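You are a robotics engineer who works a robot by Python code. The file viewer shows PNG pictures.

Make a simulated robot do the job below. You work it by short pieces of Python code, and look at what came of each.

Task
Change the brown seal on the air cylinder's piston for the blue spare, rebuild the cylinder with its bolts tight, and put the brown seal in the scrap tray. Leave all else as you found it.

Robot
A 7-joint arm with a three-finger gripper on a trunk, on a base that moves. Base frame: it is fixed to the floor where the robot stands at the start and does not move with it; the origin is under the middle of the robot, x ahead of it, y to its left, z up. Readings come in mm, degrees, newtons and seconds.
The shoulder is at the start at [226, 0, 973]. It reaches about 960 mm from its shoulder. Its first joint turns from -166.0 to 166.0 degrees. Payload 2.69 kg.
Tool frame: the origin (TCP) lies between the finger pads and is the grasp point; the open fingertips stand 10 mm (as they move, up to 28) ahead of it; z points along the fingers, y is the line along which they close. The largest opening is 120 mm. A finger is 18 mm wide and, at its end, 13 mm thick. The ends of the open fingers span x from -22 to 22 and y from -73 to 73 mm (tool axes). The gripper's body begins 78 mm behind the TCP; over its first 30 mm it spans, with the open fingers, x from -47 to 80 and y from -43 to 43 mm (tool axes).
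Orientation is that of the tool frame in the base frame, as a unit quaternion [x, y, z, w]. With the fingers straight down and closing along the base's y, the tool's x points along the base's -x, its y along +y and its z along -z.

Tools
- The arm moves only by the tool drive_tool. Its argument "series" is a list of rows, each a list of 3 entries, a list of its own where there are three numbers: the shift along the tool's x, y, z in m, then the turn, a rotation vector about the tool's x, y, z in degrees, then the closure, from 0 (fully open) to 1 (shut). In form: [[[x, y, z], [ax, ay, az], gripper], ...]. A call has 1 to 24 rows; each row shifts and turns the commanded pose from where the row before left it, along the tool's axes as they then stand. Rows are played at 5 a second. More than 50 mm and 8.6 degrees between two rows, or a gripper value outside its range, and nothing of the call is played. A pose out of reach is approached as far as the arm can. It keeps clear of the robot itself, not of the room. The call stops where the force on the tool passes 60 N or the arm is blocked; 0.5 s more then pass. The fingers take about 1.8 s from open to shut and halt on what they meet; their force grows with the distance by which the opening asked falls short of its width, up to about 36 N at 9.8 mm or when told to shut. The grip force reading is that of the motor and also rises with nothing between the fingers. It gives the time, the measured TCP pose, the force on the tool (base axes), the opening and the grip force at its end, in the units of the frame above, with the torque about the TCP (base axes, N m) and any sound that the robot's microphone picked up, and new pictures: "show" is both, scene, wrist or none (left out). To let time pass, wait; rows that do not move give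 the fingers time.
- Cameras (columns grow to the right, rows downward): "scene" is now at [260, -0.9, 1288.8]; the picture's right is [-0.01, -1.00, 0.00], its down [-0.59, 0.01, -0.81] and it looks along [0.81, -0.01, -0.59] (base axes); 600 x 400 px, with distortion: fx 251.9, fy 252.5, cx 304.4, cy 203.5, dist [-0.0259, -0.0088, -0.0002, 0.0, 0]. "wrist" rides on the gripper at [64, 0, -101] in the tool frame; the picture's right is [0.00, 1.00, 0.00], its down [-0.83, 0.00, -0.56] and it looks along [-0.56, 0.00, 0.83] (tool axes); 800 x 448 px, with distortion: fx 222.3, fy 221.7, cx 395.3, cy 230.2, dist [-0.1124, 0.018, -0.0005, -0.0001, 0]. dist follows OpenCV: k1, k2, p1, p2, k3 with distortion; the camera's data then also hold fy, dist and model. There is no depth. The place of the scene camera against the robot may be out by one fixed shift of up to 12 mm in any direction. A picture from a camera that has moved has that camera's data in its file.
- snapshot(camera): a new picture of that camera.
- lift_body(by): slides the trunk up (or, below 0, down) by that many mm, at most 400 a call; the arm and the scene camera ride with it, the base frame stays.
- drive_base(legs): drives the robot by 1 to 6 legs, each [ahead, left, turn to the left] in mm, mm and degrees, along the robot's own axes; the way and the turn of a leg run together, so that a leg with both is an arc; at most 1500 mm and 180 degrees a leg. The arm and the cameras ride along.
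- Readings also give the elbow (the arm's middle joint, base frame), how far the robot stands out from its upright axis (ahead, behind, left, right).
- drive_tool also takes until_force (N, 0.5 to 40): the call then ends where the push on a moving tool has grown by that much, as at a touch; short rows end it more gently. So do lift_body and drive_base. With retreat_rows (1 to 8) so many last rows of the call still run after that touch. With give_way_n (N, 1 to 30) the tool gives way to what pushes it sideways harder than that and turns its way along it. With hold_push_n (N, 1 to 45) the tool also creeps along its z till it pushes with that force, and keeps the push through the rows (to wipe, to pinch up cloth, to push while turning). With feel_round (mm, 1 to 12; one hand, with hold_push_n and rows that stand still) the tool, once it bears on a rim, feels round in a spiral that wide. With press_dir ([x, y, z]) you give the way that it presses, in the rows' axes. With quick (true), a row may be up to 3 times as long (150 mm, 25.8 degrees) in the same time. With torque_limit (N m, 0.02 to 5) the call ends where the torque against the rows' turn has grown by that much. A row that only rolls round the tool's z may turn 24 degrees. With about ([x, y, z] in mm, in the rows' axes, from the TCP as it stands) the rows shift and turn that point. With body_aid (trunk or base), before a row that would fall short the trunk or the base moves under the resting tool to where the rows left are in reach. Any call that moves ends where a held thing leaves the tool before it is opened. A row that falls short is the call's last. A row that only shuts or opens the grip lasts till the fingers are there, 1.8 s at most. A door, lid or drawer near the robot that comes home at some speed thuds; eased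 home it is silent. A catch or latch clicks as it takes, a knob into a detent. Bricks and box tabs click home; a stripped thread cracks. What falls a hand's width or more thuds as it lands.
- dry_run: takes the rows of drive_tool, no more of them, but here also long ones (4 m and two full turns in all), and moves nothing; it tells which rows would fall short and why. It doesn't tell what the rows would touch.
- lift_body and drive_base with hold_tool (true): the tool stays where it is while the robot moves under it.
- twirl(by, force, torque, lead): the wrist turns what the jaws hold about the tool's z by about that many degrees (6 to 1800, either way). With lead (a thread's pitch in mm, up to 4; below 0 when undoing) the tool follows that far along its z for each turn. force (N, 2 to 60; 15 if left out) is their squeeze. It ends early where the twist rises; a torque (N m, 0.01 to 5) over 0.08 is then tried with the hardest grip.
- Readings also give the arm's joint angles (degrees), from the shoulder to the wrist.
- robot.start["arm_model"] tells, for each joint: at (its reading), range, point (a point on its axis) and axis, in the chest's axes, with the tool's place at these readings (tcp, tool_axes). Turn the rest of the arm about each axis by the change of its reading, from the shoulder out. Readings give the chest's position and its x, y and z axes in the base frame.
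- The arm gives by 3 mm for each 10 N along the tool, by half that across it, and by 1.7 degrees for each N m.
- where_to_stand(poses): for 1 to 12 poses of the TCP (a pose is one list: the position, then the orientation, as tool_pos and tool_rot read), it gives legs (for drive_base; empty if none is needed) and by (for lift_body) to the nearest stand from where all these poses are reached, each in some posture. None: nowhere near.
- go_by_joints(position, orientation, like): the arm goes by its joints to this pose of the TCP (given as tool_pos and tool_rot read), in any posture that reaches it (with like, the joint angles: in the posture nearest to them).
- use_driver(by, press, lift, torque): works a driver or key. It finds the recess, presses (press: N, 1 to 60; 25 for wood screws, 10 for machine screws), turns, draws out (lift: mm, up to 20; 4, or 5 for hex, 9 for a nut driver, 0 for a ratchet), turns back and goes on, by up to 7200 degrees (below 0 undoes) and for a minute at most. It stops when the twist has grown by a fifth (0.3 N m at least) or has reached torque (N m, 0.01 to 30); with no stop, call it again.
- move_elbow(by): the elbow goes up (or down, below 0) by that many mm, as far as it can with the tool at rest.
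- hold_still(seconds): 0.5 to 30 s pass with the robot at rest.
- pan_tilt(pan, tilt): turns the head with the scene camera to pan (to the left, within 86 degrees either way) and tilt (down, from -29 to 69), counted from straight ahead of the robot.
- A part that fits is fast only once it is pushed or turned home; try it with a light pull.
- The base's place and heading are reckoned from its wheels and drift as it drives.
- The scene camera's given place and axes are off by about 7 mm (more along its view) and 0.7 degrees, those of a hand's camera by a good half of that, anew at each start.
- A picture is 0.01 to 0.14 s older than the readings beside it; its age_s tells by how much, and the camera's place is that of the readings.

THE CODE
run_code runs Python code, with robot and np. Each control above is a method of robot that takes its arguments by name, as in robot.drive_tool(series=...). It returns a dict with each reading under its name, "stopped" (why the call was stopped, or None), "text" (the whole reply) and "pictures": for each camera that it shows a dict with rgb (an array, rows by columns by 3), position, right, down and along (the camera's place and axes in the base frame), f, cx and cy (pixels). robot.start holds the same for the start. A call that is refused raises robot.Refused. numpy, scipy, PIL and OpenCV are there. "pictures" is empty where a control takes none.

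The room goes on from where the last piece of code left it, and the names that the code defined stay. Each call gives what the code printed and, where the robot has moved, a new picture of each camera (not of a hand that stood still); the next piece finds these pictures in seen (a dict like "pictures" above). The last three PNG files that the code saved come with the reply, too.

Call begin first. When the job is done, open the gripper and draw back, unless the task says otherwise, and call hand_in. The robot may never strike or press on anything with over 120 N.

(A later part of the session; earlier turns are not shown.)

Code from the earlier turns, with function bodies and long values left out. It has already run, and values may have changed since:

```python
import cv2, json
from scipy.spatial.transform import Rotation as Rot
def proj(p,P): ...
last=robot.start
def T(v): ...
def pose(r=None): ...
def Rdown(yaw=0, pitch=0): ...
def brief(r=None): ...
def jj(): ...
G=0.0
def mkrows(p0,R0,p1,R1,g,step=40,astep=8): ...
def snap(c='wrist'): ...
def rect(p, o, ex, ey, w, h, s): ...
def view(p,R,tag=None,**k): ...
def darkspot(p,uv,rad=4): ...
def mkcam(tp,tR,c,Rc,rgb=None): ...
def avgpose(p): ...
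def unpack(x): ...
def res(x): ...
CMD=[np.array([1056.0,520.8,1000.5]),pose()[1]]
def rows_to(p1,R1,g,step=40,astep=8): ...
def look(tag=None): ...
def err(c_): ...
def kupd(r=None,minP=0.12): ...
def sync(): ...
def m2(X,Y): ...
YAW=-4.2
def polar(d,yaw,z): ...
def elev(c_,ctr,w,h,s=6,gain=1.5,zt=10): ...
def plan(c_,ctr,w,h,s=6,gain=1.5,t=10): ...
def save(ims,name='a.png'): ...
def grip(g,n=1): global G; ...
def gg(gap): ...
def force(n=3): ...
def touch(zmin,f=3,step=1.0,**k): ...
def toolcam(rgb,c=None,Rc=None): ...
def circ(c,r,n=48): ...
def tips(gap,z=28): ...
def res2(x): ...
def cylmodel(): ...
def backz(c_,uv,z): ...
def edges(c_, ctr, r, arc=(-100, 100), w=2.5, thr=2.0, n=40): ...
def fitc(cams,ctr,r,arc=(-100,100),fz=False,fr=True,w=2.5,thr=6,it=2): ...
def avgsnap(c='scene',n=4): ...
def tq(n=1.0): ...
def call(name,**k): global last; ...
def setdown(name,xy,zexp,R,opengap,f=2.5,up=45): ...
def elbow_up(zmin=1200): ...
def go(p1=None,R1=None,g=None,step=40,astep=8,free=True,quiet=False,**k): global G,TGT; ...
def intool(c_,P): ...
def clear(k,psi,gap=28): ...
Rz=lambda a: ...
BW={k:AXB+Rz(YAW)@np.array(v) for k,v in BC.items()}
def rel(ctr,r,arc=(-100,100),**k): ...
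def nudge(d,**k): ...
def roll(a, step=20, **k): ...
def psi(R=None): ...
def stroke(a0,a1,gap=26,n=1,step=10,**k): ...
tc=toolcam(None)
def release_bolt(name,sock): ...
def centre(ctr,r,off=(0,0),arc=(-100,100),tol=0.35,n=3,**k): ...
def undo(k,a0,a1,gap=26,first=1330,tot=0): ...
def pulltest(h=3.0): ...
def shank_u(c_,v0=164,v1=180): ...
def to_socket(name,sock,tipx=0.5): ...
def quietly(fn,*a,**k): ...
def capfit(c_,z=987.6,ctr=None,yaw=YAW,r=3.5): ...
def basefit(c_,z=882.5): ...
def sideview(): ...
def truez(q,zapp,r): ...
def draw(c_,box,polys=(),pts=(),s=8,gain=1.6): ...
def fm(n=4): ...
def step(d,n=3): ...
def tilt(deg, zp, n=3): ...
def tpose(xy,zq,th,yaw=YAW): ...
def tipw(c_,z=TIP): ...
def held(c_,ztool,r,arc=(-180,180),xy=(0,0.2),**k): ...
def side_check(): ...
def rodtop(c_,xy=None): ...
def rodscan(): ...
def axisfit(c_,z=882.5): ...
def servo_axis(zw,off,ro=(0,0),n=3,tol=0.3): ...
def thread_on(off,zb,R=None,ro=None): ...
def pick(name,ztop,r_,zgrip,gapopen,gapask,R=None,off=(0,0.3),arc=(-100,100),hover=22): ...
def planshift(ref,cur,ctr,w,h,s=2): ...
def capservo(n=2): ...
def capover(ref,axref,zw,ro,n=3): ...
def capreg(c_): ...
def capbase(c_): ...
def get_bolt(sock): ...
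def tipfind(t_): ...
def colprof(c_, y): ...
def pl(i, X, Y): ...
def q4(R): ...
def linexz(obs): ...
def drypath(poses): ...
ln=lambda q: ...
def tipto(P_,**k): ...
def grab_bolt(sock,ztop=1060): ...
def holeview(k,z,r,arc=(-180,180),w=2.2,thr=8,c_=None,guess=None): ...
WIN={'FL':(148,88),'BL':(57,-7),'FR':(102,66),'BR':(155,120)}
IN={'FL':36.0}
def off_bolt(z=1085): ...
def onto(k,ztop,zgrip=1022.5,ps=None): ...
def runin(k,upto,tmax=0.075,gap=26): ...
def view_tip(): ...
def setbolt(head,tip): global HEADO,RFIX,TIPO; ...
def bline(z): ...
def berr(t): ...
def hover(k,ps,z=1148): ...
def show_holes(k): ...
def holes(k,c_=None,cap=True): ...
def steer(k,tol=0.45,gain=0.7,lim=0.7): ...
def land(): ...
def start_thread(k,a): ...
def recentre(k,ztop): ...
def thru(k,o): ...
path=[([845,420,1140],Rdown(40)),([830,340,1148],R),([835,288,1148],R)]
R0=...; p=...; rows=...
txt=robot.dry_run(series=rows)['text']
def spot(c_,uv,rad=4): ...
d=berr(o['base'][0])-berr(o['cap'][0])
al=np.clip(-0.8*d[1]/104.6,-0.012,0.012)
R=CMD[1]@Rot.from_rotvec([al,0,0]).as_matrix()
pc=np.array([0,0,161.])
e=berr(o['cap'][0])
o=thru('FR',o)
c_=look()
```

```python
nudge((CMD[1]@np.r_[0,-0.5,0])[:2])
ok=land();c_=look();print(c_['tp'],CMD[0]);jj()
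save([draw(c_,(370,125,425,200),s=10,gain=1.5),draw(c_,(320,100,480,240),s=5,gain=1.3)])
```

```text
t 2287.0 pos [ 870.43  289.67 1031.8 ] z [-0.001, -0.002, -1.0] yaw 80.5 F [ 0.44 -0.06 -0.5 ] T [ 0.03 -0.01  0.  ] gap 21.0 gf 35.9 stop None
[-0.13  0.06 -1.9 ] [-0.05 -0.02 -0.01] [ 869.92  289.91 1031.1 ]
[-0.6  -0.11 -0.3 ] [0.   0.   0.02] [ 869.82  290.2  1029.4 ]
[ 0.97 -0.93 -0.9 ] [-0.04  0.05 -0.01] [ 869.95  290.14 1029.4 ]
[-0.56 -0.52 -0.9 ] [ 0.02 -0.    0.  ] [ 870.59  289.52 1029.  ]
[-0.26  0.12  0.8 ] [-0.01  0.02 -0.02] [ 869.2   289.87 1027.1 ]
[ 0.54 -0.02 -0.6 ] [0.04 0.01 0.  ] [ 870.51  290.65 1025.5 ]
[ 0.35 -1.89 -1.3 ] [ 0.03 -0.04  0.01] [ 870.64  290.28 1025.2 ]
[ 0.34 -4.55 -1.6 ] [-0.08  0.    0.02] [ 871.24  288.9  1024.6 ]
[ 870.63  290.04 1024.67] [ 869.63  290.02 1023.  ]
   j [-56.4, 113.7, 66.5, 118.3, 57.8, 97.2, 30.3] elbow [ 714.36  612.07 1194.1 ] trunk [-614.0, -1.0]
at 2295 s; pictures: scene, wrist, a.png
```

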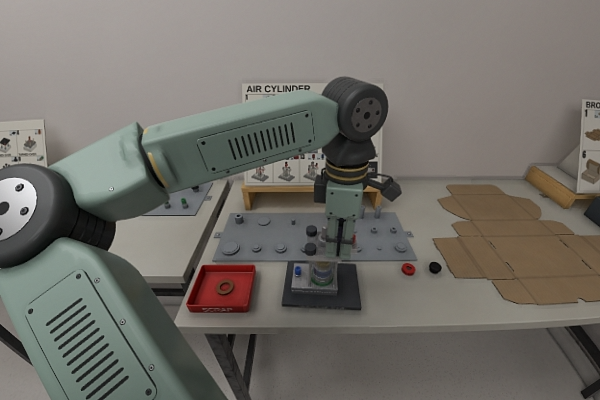

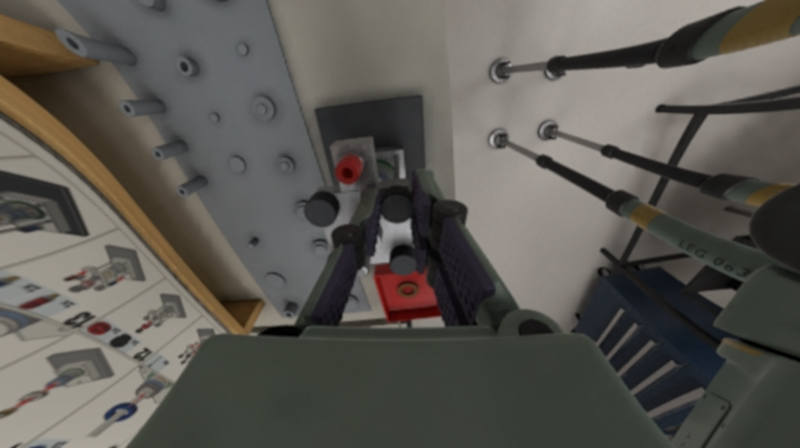

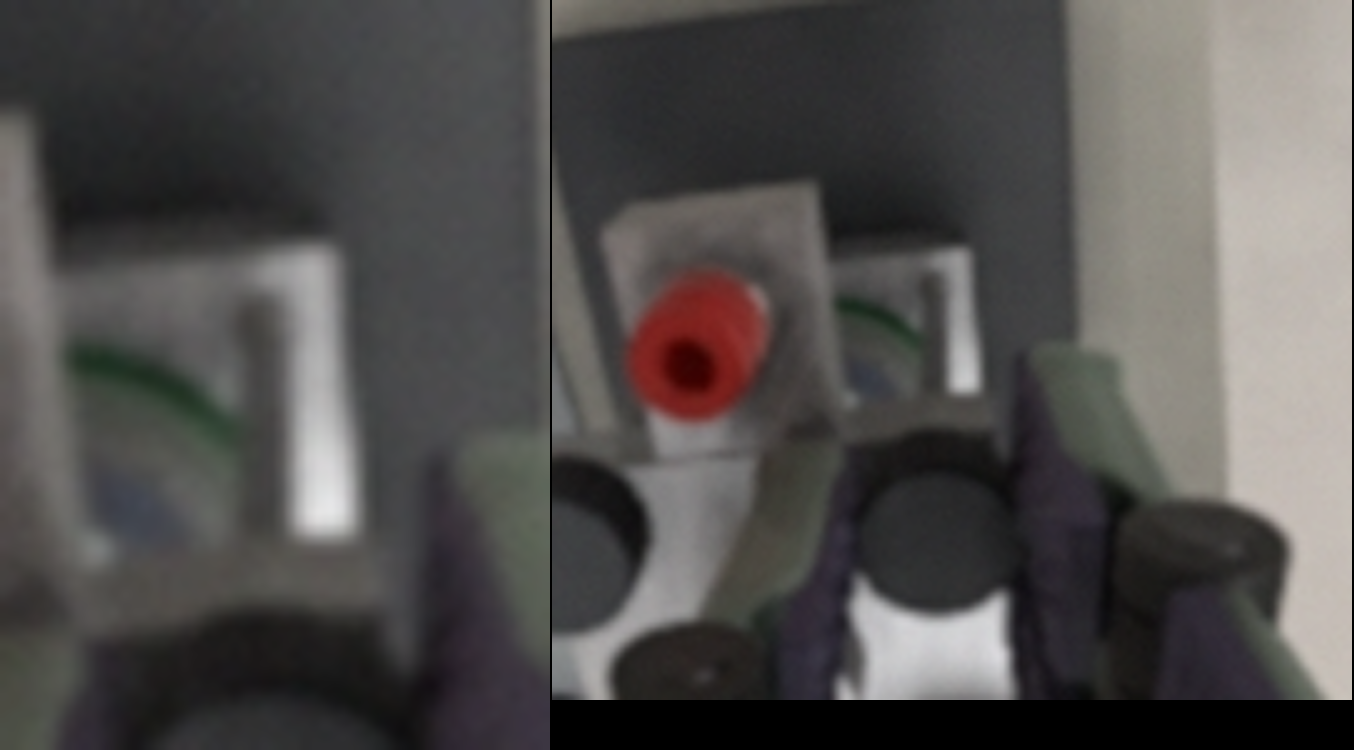

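```python
F,M,p=step([0.2,-1.1,0]);print(F,M,p)
for i in range(4):
    if F[2]>2: break
    F,M,p=step([0,0,-0.7]);print(F,M,p)
if start_thread('FR',18):
    c_,f,t=recentre('FR',1006.2)
    ok=runin('FR',380)
    if ok:
        f=pulltest(2.0);print('pull',f)
        if f<-3: ok=runin('FR',1245)
grip(gg(26));roll(84-psi());c_=look();f=fitc(c_,[*CMD[0][:2],1003],10.6,arc=(-80,80));print(f,intool(c_,f[0]),IN)
brief();jj()
save([draw(c_,(320,100,480,290),s=4,gain=1.5)])
```

```text
[ 0.48 -0.15  0.  ] [-0.06 -0.03  0.07] [ 871.24  288.9  1024.6 ]
[-0.2   0.57  0.6 ] [-0.    0.01 -0.01] [ 871.24  288.9  1024.6 ]
[0.31 0.32 2.2 ] [-0.03  0.03  0.02] [ 871.24  288.9  1024.6 ]
(array([0.34, 0.23, 3.1 ]), array([-0.03,  0.01,  0.01]))
66.98824588135867 [ 0.4  -1.13  3.3 ] [0.01 0.01 0.02] [ 871.05  288.83 1024.6 ]
  centre (array([ 871.3 ,  289.96, 1006.2 ]), 10.62, 0.09, 39) tool [-0.2   0.19 17.86]
[(54, -0.01, -0.1, 0.8, 21.4), (90, 0.01, 1.4, 1.8, 21.1), (126, -0.01, -2.7, 0.9, 21.3), (162, 0.01, -0.2, 1.8, 21.0), (198, 0.01, -0.1, 0.9, 20.8), (234, 0.0, -0.7, 3.9, 21.2), (270, 0.04, 0.0, 1.1, 21.1), (306, 0.03, 0.1, 0.8, 21.0), (342, 0.02, 0.0, 3.6, 21.2), (378, 0.0, 0.7, 0.9, 21.0)]
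pull -2.6
(array([ 870.64,  291.91, 1003.  ]), 10.87, 0.08, 39) [-1.38  0.42 21.26] {'FL': np.float64(1236.0), 'BR': np.float64(1240.0), 'BL': np.float64(1265.0), 'FR': np.float64(378.0)}
t 2341.3 pos [ 870.93  290.38 1024.7 ] z [0.0, 0.0, -1.0] yaw 79.5 F [-0.29  0.22  1.1 ] T [-0.   -0.02  0.02] gap 25.6 gf 0.1 stop None
   j [-54.3, 109.9, 65.1, 118.4, 60.2, 100.8, 29.0] elbow [ 730.57  609.74 1175.1 ] trunk [-614.0, -1.0]
at 2341 s; pictures: scene, wrist, a.png
```

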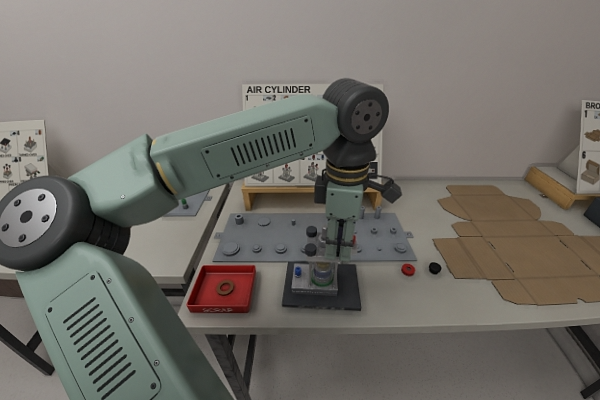

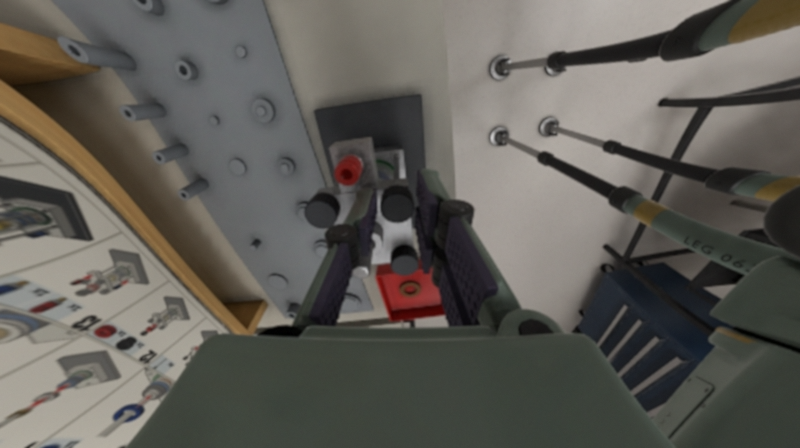

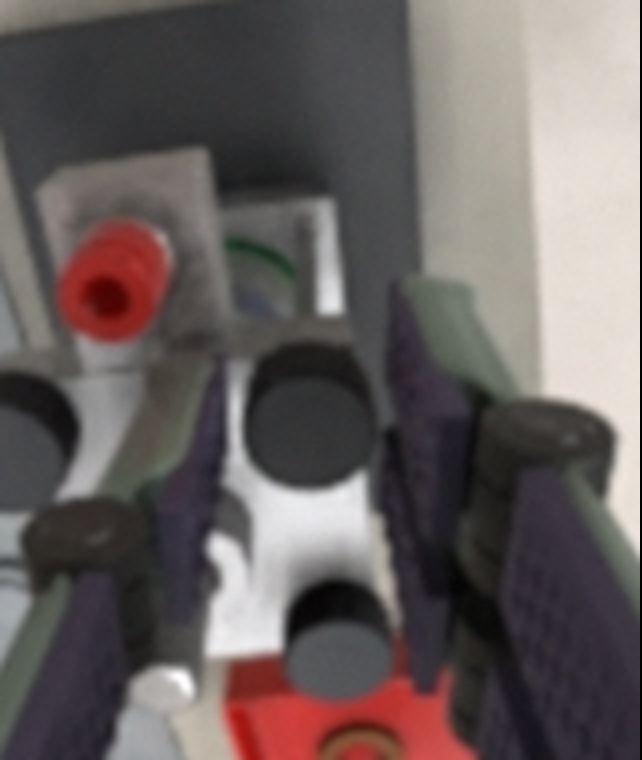

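```python
nudge([0,0,-1.7]);print(pose()[0],CMD[0]);grip(1.0);f=pulltest(3.0);print('pull',f)
if f<-4: ok=runin('FR',1245)
grip(gg(26));roll(84-psi());c_=look();f=fitc(c_,[*CMD[0][:2],1003],10.6,arc=(-80,80));print(f,intool(c_,f[0]),IN)
brief();jj()
save([draw(c_,(290,100,480,290),s=4,gain=1.5)])
```

```text
[ 870.65  288.16 1024.1 ] [ 870.13  289.11 1020.8 ]
pull -9.0
[(414, -0.03, -0.3, 0.8, 21.4), (450, -0.04, -3.5, 1.1, 21.2), (486, 0.03, 0.5, 0.5, 21.3), (522, 0.02, -0.2, 3.6, 21.4), (558, -0.03, -2.8, 0.5, 20.7), (594, 0.0, -3.7, 2.1, 21.0), (630, 0.05, -0.3, 0.8, 21.1), (666, 0.06, -1.1, 1.8, 21.0), (702, -0.01, 0.6, 1.6, 20.5), (738, 0.03, 0.3, 3.1, 21.2), (774, 0.04, -0.3, 1.2, 21.3), (810, 0.02, 0.1, 3.6, 21.3), (846, 0.03, 1.0, 0.4, 20.9), (882, 0.05, -0.9, 0.9, 21.1), (918, 0.03, 0.3, 1.2, 21.4), (954, 0.0, -0.7, 1.3, 21.2), (990, -0.02, 0.6, 2.1, 20.9), (1026, 0.02, 1.1, 0.6, 21.1), (1062, 0.04, -0.1, 1.2, 20.6), (1098, 0.0, 0.1, 1.6, 21.2), (1134, 0.01, -0.3, 0.8, 21.2), (1170, 0.01, 0.4, 1.0, 21.2), (1206, 0.0, -0.5, 0.8, 21.1), (1242, 0.05, -1.2, 4.7, 21.4)]
(array([ 869.78,  289.48, 1003.  ]), 10.54, 0.14, 39) [ 0.06  0.07 18.16] {'FL': np.float64(1236.0), 'BR': np.float64(1240.0), 'BL': np.float64(1265.0), 'FR': np.float64(1242.0)}
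t 2436.1 pos [ 869.95  288.33 1021.3 ] z [-0.001, -0.002, -1.0] yaw 79.9 F [ 0.31  0.32 -0.5 ] T [ 0.01  0.03 -0.03] gap 26.3 gf 0.0 stop None
   j [-54.1, 109.5, 64.8, 118.4, 60.3, 101.1, 28.6] elbow [ 733.59  610.49 1164.9 ] trunk [-613.0, 0.0]
at 2436 s; pictures: scene, wrist, a.png
```

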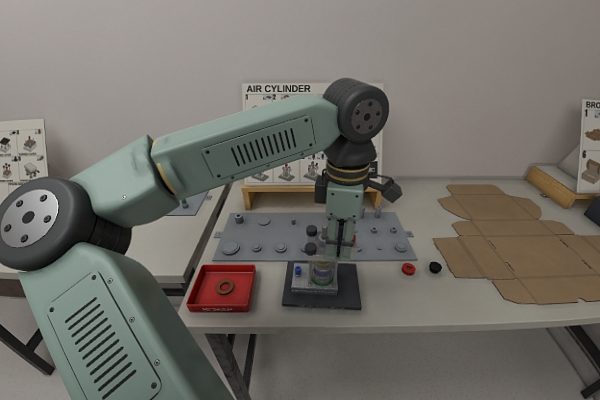

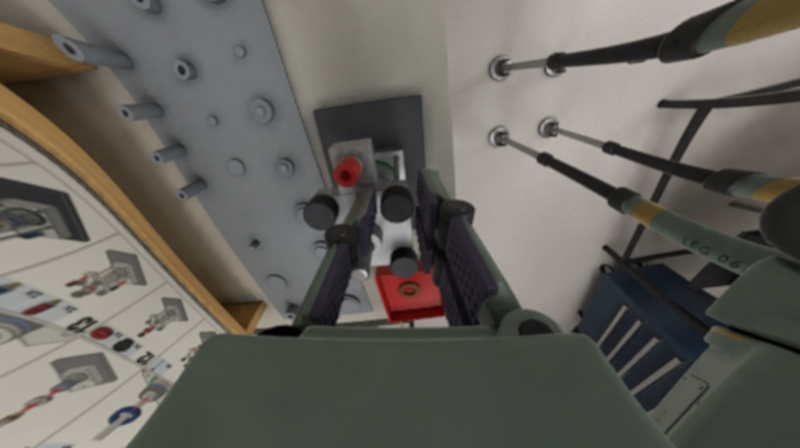

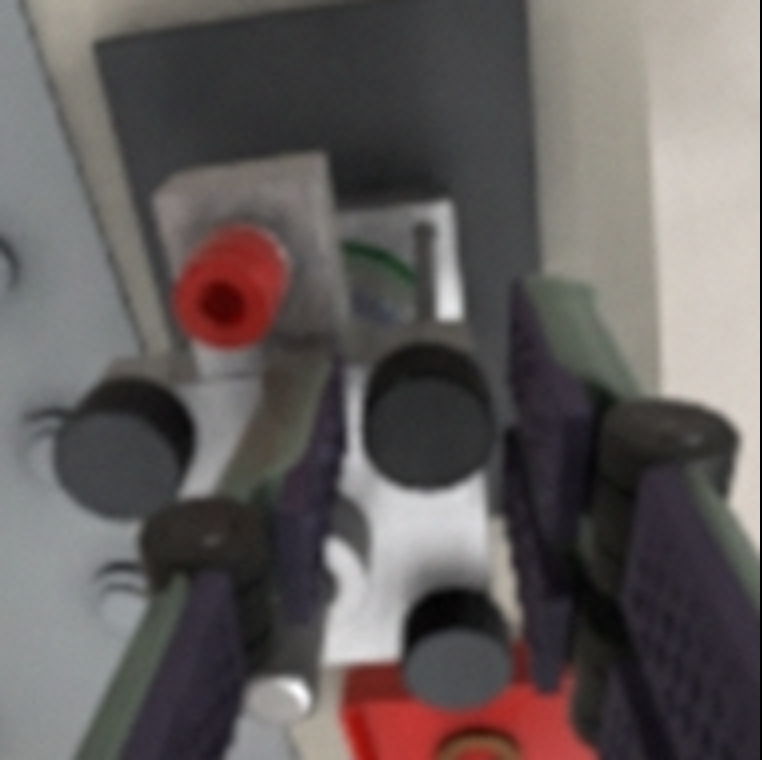

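```python
CURVE={k:[] for k in BW}
def tz(n=0.8):
    r=call('hold_still',seconds=n);return float(T(r['ft_torque'])[2]),T(r['ft_force'])
def tighten(k,target,ds=9,maxang=400,gap=26):
    a0,a1=WIN[k];start=IN[k];log=[]
    while IN[k]-start<maxang:
        grip(gg(gap))
        if last['elbow'][2]<1150: elbow_up(1190)
        r=roll(a0-psi())
        if r['stopped'] or np.linalg.norm(T(r['ft_force']))>4: print('odd at return',r['text']);print(log);return False
        grip(1.0);n=int(round((a0-a1)/ds));log.append('|')
        for i in range(n):
            d=(a0-a1)/n
            r=roll(-d,step=5);IN[k]+=d
            m,F=tz();CURVE[k].append((IN[k],m));log.append((round(IN[k]),m))
            if r['stopped'] or np.linalg.norm(F)>15 or abs(last['finger_gap']-20.8)>1.5: print('odd',r['text']);print(log);return False
            if m>=target:
                m2,F=tz(1.0);log.append(m2)
                if (m+m2)/2>=target-0.005: print(log);print('F',F);return True
    print(log);return False
tighten('FR',0.06);brief()
```

```text
['|', (1251, -0.02), (1260, 0.02), (1269, 0.03), (1278, -0.01), '|', (1287, 0.03), (1296, 0.02), (1305, -0.02), (1314, 0.01), '|', (1323, 0.02), (1332, 0.03), (1341, 0.03), (1350, 0.04), '|', (1359, -0.01), (1368, -0.01), (1377, 0.05), (1386, 0.01), '|', (1395, 0.0), (1404, 0.04), (1413, 0.05), (1422, 0.05), '|', (1431, 0.03), (1440, 0.02), (1449, 0.07), 0.08]
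F [-1.91 -0.89 -2.5 ]
t 2490.0 pos [ 869.89  288.21 1021.6 ] z [0.003, 0.0, -1.0] yaw 70.9 F [-1.91 -0.89 -2.5 ] T [-0.02  0.    0.08] gap 20.9 gf 35.7 stop None
at 2490 s; pictures: scene, wrist
```

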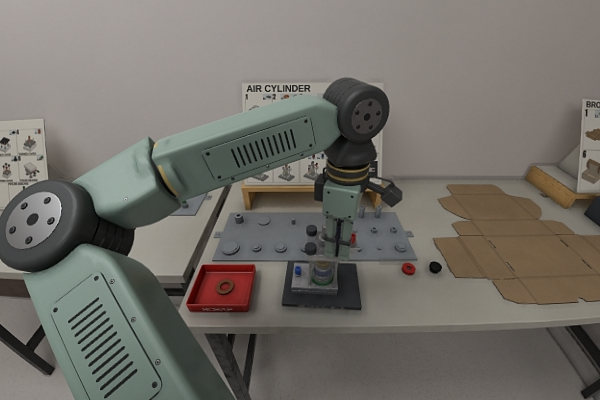

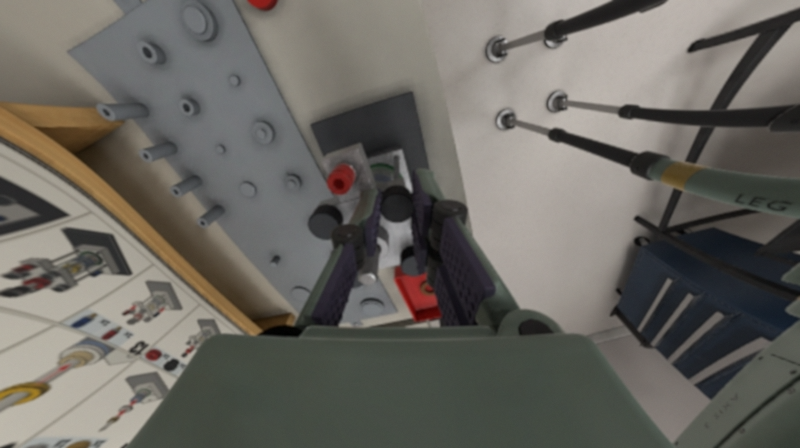

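```python
WIN['BL']=(56,-4)
def visit(k,ztop=1002.8):
    r=off_bolt(1085)
    if r['stopped']: return None
    return onto(k,ztop,zgrip=1021.0)
c_=visit('BL')
if c_:
    tighten('BL',0.06,ds=10);brief()
    save([draw(c_,(290,100,480,290),s=4,gain=1.5)])
```

```text
centre (array([ 925.98,  337.9 , 1002.8 ]), 10.76, 0.1, 40) tool [ 1.21 -0.56 40.87]
  centre (array([ 925.22,  338.45, 1002.8 ]), 10.71, 0.11, 40) tool [-0.43  0.46 41.11]
  centre (array([ 925.84,  337.82, 1002.8 ]), 10.5, 0.11, 40) tool [-0.36  0.5  18.99]
  centre (array([ 925.74,  337.84, 1002.8 ]), 10.43, 0.08, 40) tool [-0.01  0.31 19.33]
   j [-57.9, 112.2, 70.6, 109.7, 62.1, 99.4, 100.1] elbow [ 711.47  621.12 1183.3 ] trunk [-613.0, 0.0]
['|', (1275, 0.02), (1285, 0.0), (1295, 0.01), (1305, 0.01), (1315, -0.01), (1325, 0.03), '|', (1335, 0.03), (1345, 0.04), (1355, 0.01), (1365, 0.04), (1375, 0.04), (1385, 0.05), '|', (1395, 0.07), 0.02, (1405, 0.02), (1415, 0.06), 0.06]
F [-0.72 -0.36 -0.4 ]
t 2538.7 pos [ 925.26  338.26 1021.1 ] z [-0.001, 0.002, -1.0] yaw 22.1 F [-0.72 -0.36 -0.4 ] T [ 0.03 -0.06  0.06] gap 20.9 gf 36.2 stop None
at 2539 s; pictures: scene, wrist, a.png
```

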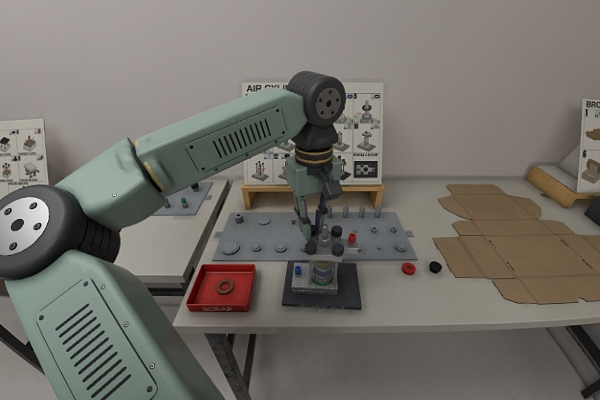

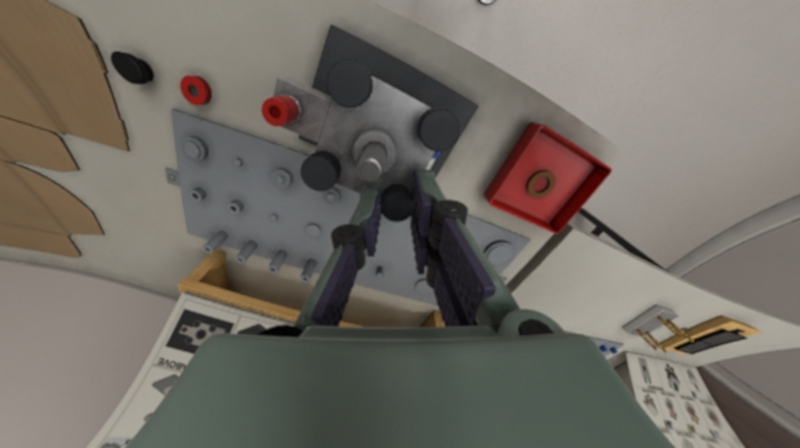

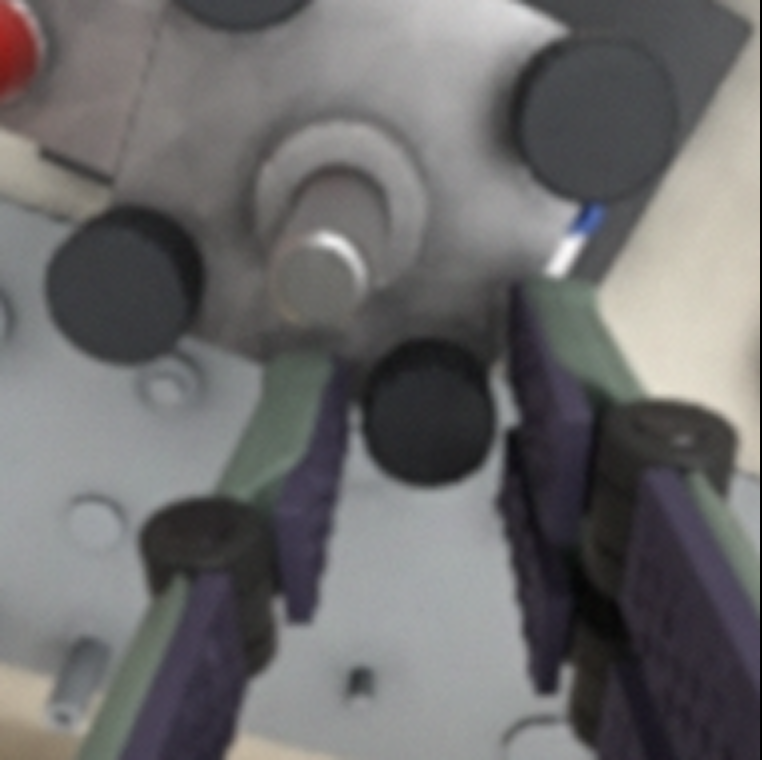

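```python
c_=visit('FL')
ok=False
if c_:
    ok=tighten('FL',0.065,ds=12);brief()
if ok:
    c_=visit('BR')
    if c_: tighten('BR',0.065,ds=12);brief()
print(IN)
```

```text
centre (array([ 874.34,  341.98, 1002.8 ]), 10.72, 0.07, 40) tool [ 0.98 -0.24 40.73]
  centre (array([ 874.17,  341.45, 1002.8 ]), 10.74, 0.09, 40) tool [ 0.72  0.56 40.4 ]
  centre (array([ 874.3 ,  341.07, 1002.8 ]), 10.67, 0.1, 40) tool [-0.6   0.15 19.32]
  centre (array([ 873.17,  342.12, 1002.8 ]), 10.6, 0.08, 40) tool [-0.24  0.49 20.1 ]
   j [-64.4, 113.1, 66.3, 118.9, 58.3, 97.8, 4.7] elbow [ 678.5   637.24 1192.6 ] trunk [-612.0, 1.0]
['|', (1248, -0.01), (1260, 0.05), (1272, 0.0), (1284, -0.05), (1296, 0.03), '|', (1308, -0.02), (1320, -0.03), (1332, 0.01), (1344, 0.01), (1356, 0.0), '|', (1368, -0.02), (1380, -0.02), (1392, -0.01), (1404, 0.04), (1416, 0.01), '|', (1428, 0.03), (1440, 0.04), (1452, 0.01), (1464, 0.06), (1476, 0.06), '|', (1488, 0.05), (1500, 0.04), (1512, 0.03), (1524, 0.09), 0.08]
F [-0.26  0.12  0.7 ]
t 2607.7 pos [ 873.89  341.92 1020.7 ] z [0.003, 0.001, -1.0] yaw 95.9 F [-0.26  0.12  0.7 ] T [ 0.01 -0.02  0.08] gap 21.0 gf 36.0 stop None
  centre (array([ 922.41,  286.75, 1002.8 ]), 10.55, 0.15, 40) tool [ 0.95 -0.51 40.27]
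  centre (array([ 922.63,  287.51, 1002.8 ]), 10.6, 0.07, 40) tool [ 0.11  0.21 40.97]
  centre (array([ 923.07,  286.24, 1002.8 ]), 10.35, 0.11, 40) tool [ 0.49  0.3  19.09]
  centre (array([ 921.77,  287.88, 1002.8 ]), 10.24, 0.11, 40) tool [-1.02  0.96 19.99]
  centre (array([ 922.26,  287.36, 1002.8 ]), 10.44, 0.05, 40) tool [-0.03 -0.02 20.39]
   j [-51.4, 113.8, 71.5, 109.6, 61.4, 97.8, -17.5] elbow [ 740.3   589.74 1188.3 ] trunk [-612.0, 1.0]
['|', (1252, -0.01), (1263, -0.01), (1275, 0.01), '|', (1287, 0.01), (1298, 0.01), (1310, 0.06), '|', (1322, -0.02), (1333, 0.04), (1345, 0.02), '|', (1357, 0.03), (1368, 0.04), (1380, 0.07), 0.03, '|', (1392, 0.06), (1403, 0.03), (1415, 0.06), '|', (1427, 0.09), 0.04]
F [0.67 5.01 2.9 ]
t 2664.0 pos [ 922.31  286.08 1021.7 ] z [0.003, 0.004, -1.0] yaw 139.4 F [0.67 5.01 2.9 ] T [ 0.02 -0.03  0.04] gap 21.0 gf 35.6 stop None
{'FL': np.float64(1524.0), 'BR': np.float64(1426.6666666666679), 'BL': np.float64(1415.0), 'FR': np.float64(1449.0)}
at 2664 s; pictures: scene, wrist
```

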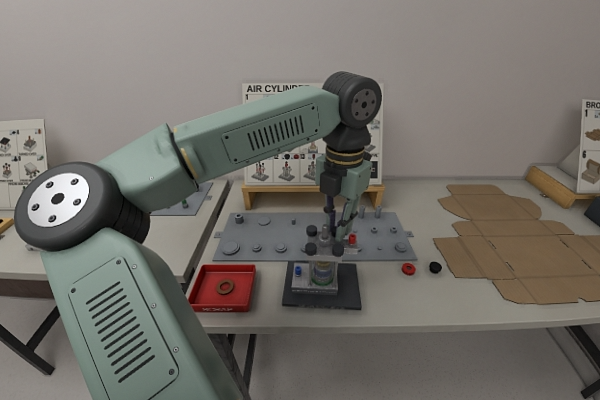

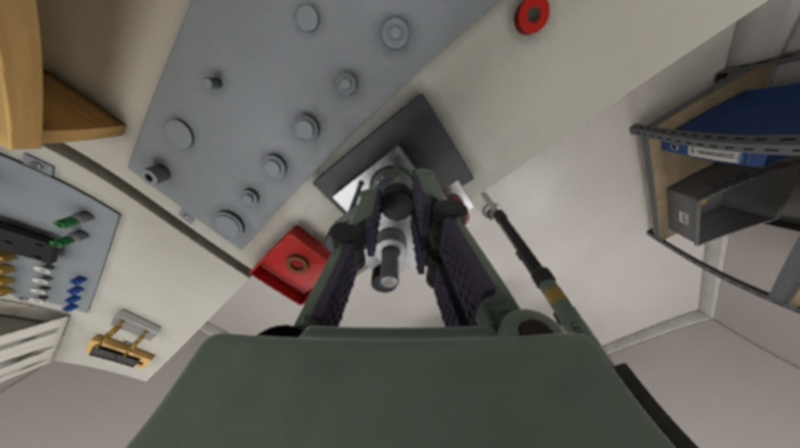

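```python
def tzn(n=3):
    L=[tz(0.5) for i in range(n)];return round(float(np.mean([l[0] for l in L])),3),np.mean([l[1] for l in L],0)
def tighten2(k,target,ds=6,maxang=150,gap=26,resume=False):
    a0,a1=WIN[k];start=IN[k];log=[]
    while IN[k]-start<maxang:
        if not resume or psi()-a1<ds-0.5:
            grip(gg(gap))
            if last['elbow'][2]<1150: elbow_up(1190)
            r=roll(a0-psi())
            if r['stopped'] or np.linalg.norm(T(r['ft_force']))>4: print('odd at return',r['text']);print(log);return False
            grip(1.0);F,M=fm(2)
            if np.linalg.norm(F[:2])>2.5: step(np.r_[np.clip(0.2*F[:2],-0.8,0.8),0],1)
        resume=False
        n=max(1,int(round((psi()-a1)/ds)));d=(psi()-a1)/n;log.append('|')
        for i in range(n):
            r=roll(-d,step=3);IN[k]+=d
            m,F=tzn();CURVE[k].append((IN[k],m));log.append((round(IN[k]),m))
            if r['stopped'] or np.linalg.norm(F)>15 or abs(last['finger_gap']-20.8)>1.5: print('odd',r['text']);print(log);return False
            if m>=target: print(log);print('F',F);return True
            if IN[k]-start>=maxang: break
    print(log);return False
tighten2('BR',0.14);brief()
```

```text
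['|', (1432, 0.07), (1438, 0.053), (1444, 0.043), (1450, 0.053), (1456, 0.073), (1462, 0.05), '|', (1467, 0.08), (1473, 0.053), (1479, 0.09), (1485, 0.057), (1491, 0.083), (1497, 0.093), '|', (1502, 0.067), (1508, 0.073), (1514, 0.107), (1520, 0.123), (1526, 0.103), (1532, 0.093), '|', (1537, 0.083), (1543, 0.117), (1549, 0.133), (1555, 0.107), (1561, 0.14)]
F [-1.01  0.07 -0.33]
t 2725.5 pos [ 923.86  285.89 1021.9 ] z [-0.004, -0.001, -1.0] yaw 121.5 F [-0.94 -0.33 -0.1 ] T [-0.04 -0.    0.1 ] gap 20.9 gf 35.7 stop None
at 2725 s; pictures: scene, wrist
```

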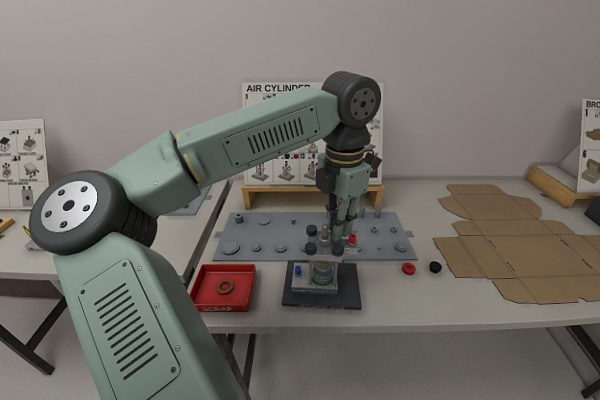

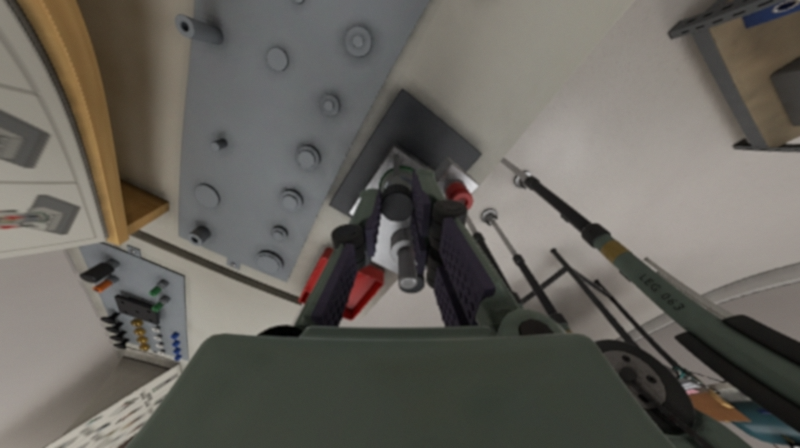

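```python
tighten2('BR',0.19,ds=3,maxang=36,resume=True);brief()
```

```text
['|', (1564, 0.13), (1567, 0.11), '|', (1570, 0.13), (1572, 0.1), (1575, 0.143), (1578, 0.133), (1581, 0.123), (1584, 0.103), (1587, 0.113), (1590, 0.09), (1593, 0.123), (1596, 0.103), (1599, 0.12)]
t 2754.6 pos [ 923.63  286.23 1022.1 ] z [0.0, 0.0, -1.0] yaw 118.7 F [ 0.37 -1.35 -0.6 ] T [0.02 0.02 0.13] gap 20.9 gf 36.2 stop None
at 2755 s; pictures: scene, wrist
```

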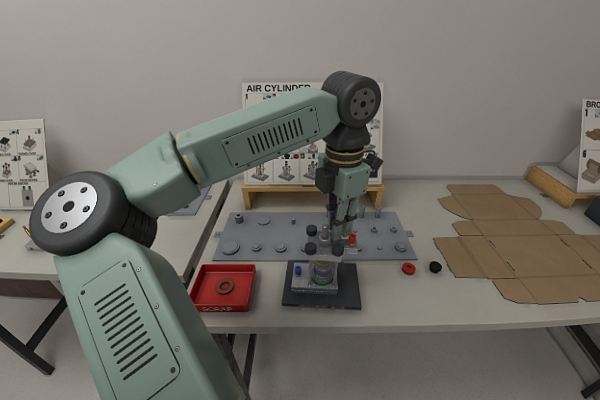

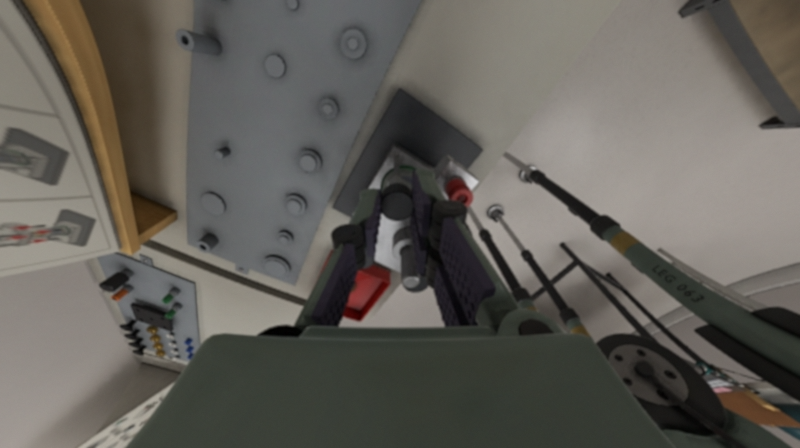

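```python
c0=look()
out=[]
for i in range(6):
    F,M,p=step([0,0,-1.0],3);out.append((float(F[2]),float(M[2]),float(p[2])))
    if F[2]>20: break
print(out);n=len(out);c1=look()
print(step([0,0,n*1.0],3));c2=look()
def avgw(n=8):
    return np.mean([snap('wrist')['rgb'].astype(float) for i in range(n)],0)
im=avgw(10)
def crop(im,box,s=10,lo=10,hi=90):
    x=np.clip((im[box[1]:box[3],box[0]:box[2]]-lo)/(hi-lo)*255,0,255).astype(np.uint8)
    return cv2.resize(x,None,fx=s,fy=s,interpolation=cv2.INTER_CUBIC)
save([crop(im,(372,175,422,228),14),crop(c0['rgb'].astype(float),(372,175,422,228),7),crop(c1['rgb'].astype(float),(372,175,422,228),7)])
```

```text
[(3.5, 0.07, 1022.1), (4.6, 0.06, 1022.1), (6.8, 0.05, 1022.1), (8.8, 0.04, 1022.1), (11.0, 0.0, 1022.1), (14.5, 0.01, 1022.1)]
(array([-0.26,  0.12,  0.1 ]), array([-0.03, -0.1 ,  0.03]), array([ 923.54,  286.2 , 1022.1 ]))
at 2763 s; pictures: scene, wrist, a.png
```

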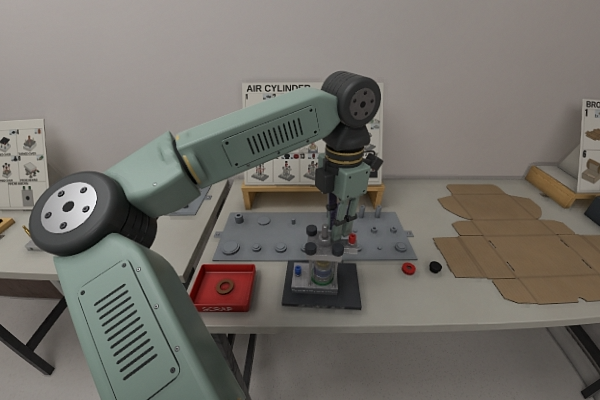

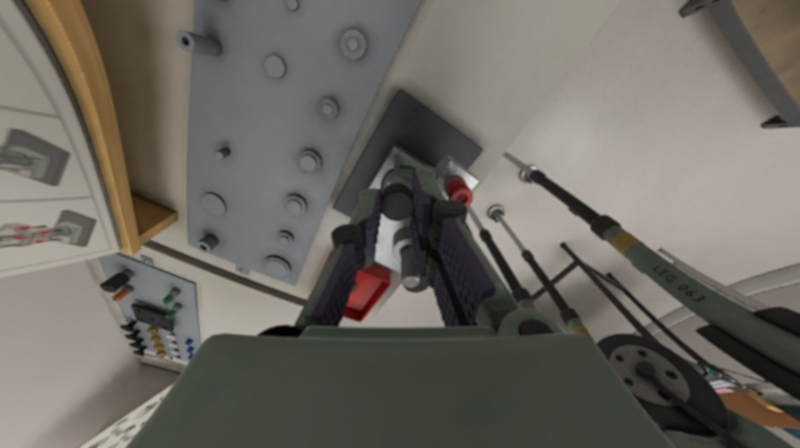

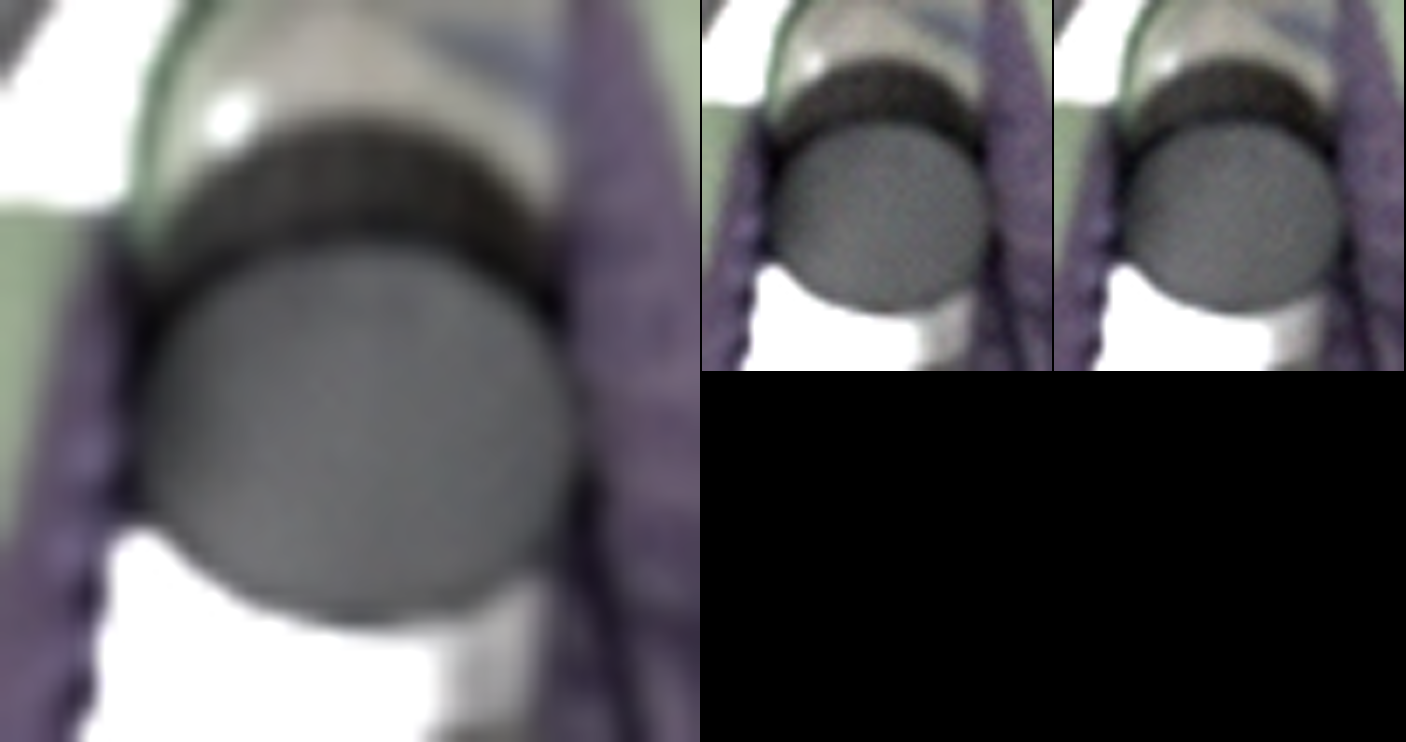

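```python
from scipy.ndimage import gaussian_filter1d
def ribs(n=14,ztop=None):
    im=avgw(n).mean(2).astype(np.float32)
    z0=(pose()[0][2]-1002.4) if ztop is None else ztop
    a=np.radians(np.linspace(-45,45,91));pr=[]
    for dz in np.linspace(4,10,7):
        uv=proj(tc,np.c_[HC[0]+10.5*np.cos(a),HC[1]+10.5*np.sin(a),0*a+z0+dz]).astype(np.float32)
        pr.append(cv2.remap(im,uv[None,:,0],uv[None,:,1],cv2.INTER_CUBIC)[0])
    p=np.mean(pr,0);p=p-gaussian_filter1d(p,5,mode='nearest');return p*np.hanning(len(p))**0.5,im
def spec(p):
    a=np.linspace(-45,45,91);Ns=np.arange(20,50);S=np.array([(p*np.exp(-1j*np.radians(a)*N)).sum() for N in Ns]);return Ns,S
HC=(0,0.2)
grip(gg(26));roll(155-psi());grip(1.0);F,M=fm(2);print(F,M)
P=[];A=[]
for i in range(8):
    p,im=ribs(ztop=19.5);P.append(p);Ns,S=spec(p);j=np.abs(S).argmax();m,F=tzn()
    print(round(IN['BR']),m,'N',Ns[j],'amp %.1f'%abs(S[j]),[(N,round(float(abs(S[N-20])),1),round(float(np.degrees(np.angle(S[N-20]))/N),1)) for N in (32,36)])
    if m>0.19 or i==7: break
    roll(-2.5,step=3);IN['BR']+=2.5
P=np.array(P);save(cv2.resize(np.clip(128+P*150,0,255).astype(np.uint8),None,fx=10,fy=50,interpolation=cv2.INTER_NEAREST))
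```

```text
[-0.08 -2.47 -0.4 ] [ 0.   -0.04  0.11]
1599 0.083 N 23 amp 17.3 [(32, 2.3, 0.7), (36, 0.2, 3.2)]
1601 0.083 N 22 amp 9.3 [(32, 1.8, 5.5), (36, 0.8, 4.6)]
1604 0.133 N 24 amp 11.6 [(32, 0.7, 1.4), (36, 0.9, 4.5)]
1606 0.21 N 24 amp 15.6 [(32, 1.7, -4.5), (36, 1.2, -4.3)]
at 2773 s; pictures: scene, wrist, a.png
```

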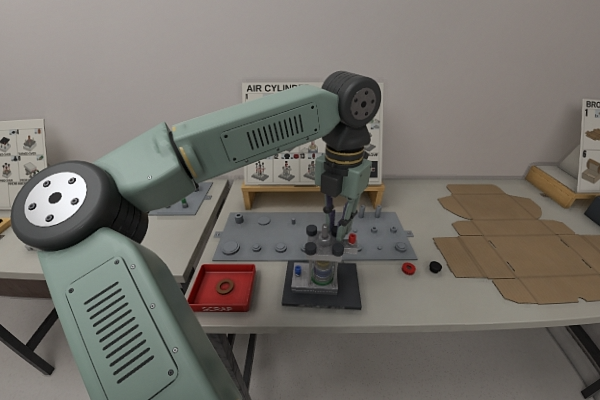

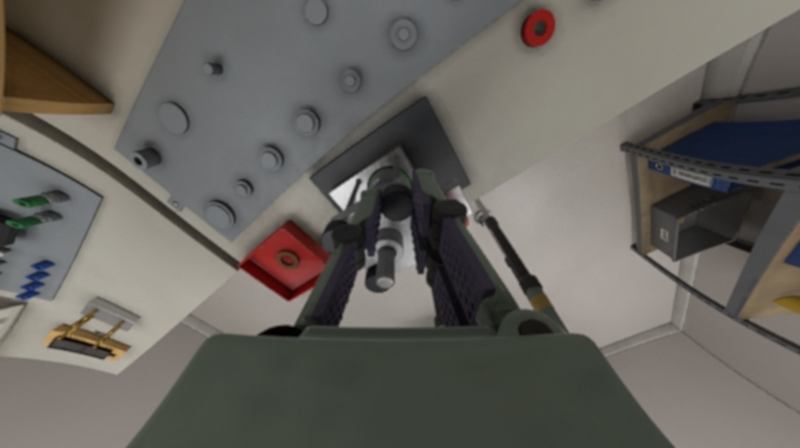

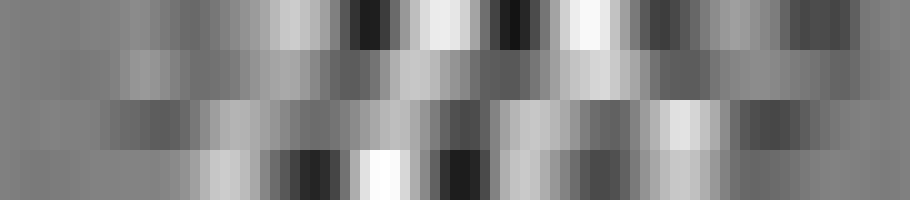

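```python
print('now',tzn(),psi(),last['joint angles'][6],last['finger_gap'])
P=[]
for d in [0,2.5,2.5,-2.5,-2.5,-1.5]:
    if d: roll(d,step=3);IN['BR']-=d
    p,im=ribs(ztop=19.5);P.append(p);Ns,S=spec(p);m,F=tzn()
    print(round(IN['BR'],1),m,np.round(F,1),'amp %.1f phase %.1f'%(abs(S[4]),np.degrees(np.angle(S[4]))/24),'yaw %.1f'%psi(pose()[1]))
    if m>0.25: break
P=np.array(P);save(cv2.resize(np.clip(128+P*150,0,255).astype(np.uint8),None,fx=10,fy=50,interpolation=cv2.INTER_NEAREST))
```

```text
now (0.163, array([-0.13,  0.27,  0.03])) 147.4999992794557 -28.5 20.4
1606.2 0.16 [-0.3 -0.2 -0.3] amp 12.0 phase 7.1 yaw 147.6
1603.7 -0.067 [ 0.   0.2 -0.3] amp 13.7 phase 6.9 yaw 149.5
1601.2 -0.103 [ 0.4 -0.4  0.2] amp 9.3 phase 5.4 yaw 152.0
1603.7 0.123 [-2.2 -0.4  0.2] amp 13.5 phase 6.8 yaw 150.0
1606.2 0.1 [-0.  -0.7 -0.3] amp 11.9 phase 7.1 yaw 147.5
1607.7 0.19 [-1.  -0.2 -2.9] amp 9.5 phase 6.3 yaw 146.2
at 2787 s; pictures: scene, wrist, a.png
```

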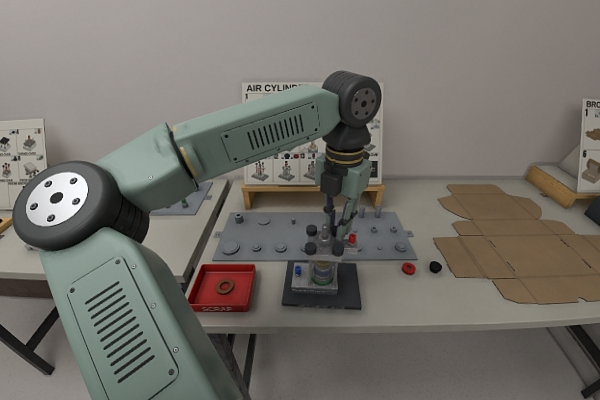

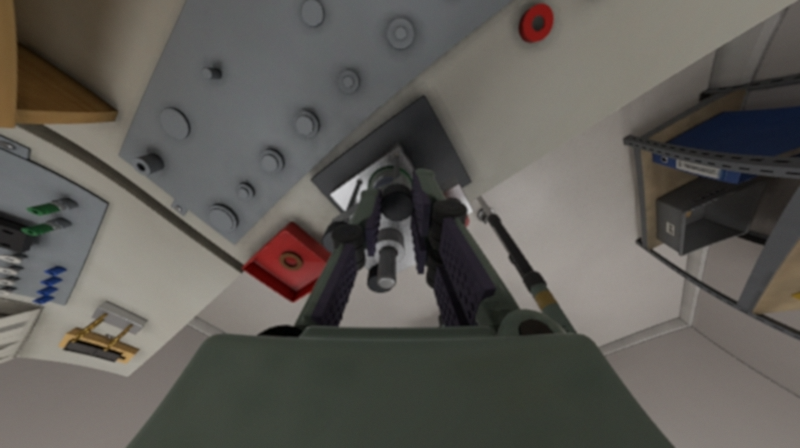

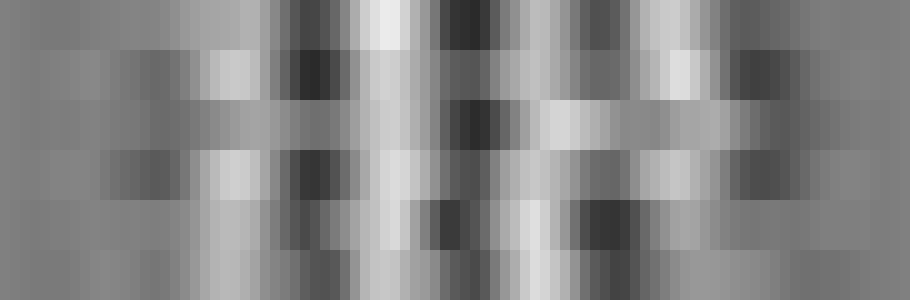

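```python
P=[]
for i in range(8):
    r=roll(-1.0,step=3);IN['BR']+=1.0;m0=float(T(r['ft_torque'])[2])
    m,F=tzn();p,im=ribs(n=10,ztop=19.5);P.append(p);Ns,S=spec(p)
    print(round(IN['BR'],1),m0,m,np.round(F,1),'amp %.1f phase %.1f'%(abs(S[4]),np.degrees(np.angle(S[4]))/24),'yaw %.1f'%psi(pose()[1]),last['finger_gap'])
    if m>0.24: break
P=np.array(P);save(cv2.resize(np.clip(128+P*150,0,255).astype(np.uint8),None,fx=10,fy=50,interpolation=cv2.INTER_NEAREST))
```

```text
1608.7 0.36 0.333 [-1.2 -0.2 -2.9] amp 4.4 phase -4.7 yaw 145.3 21.1
at 2788 s; pictures: scene, wrist, a.png
```

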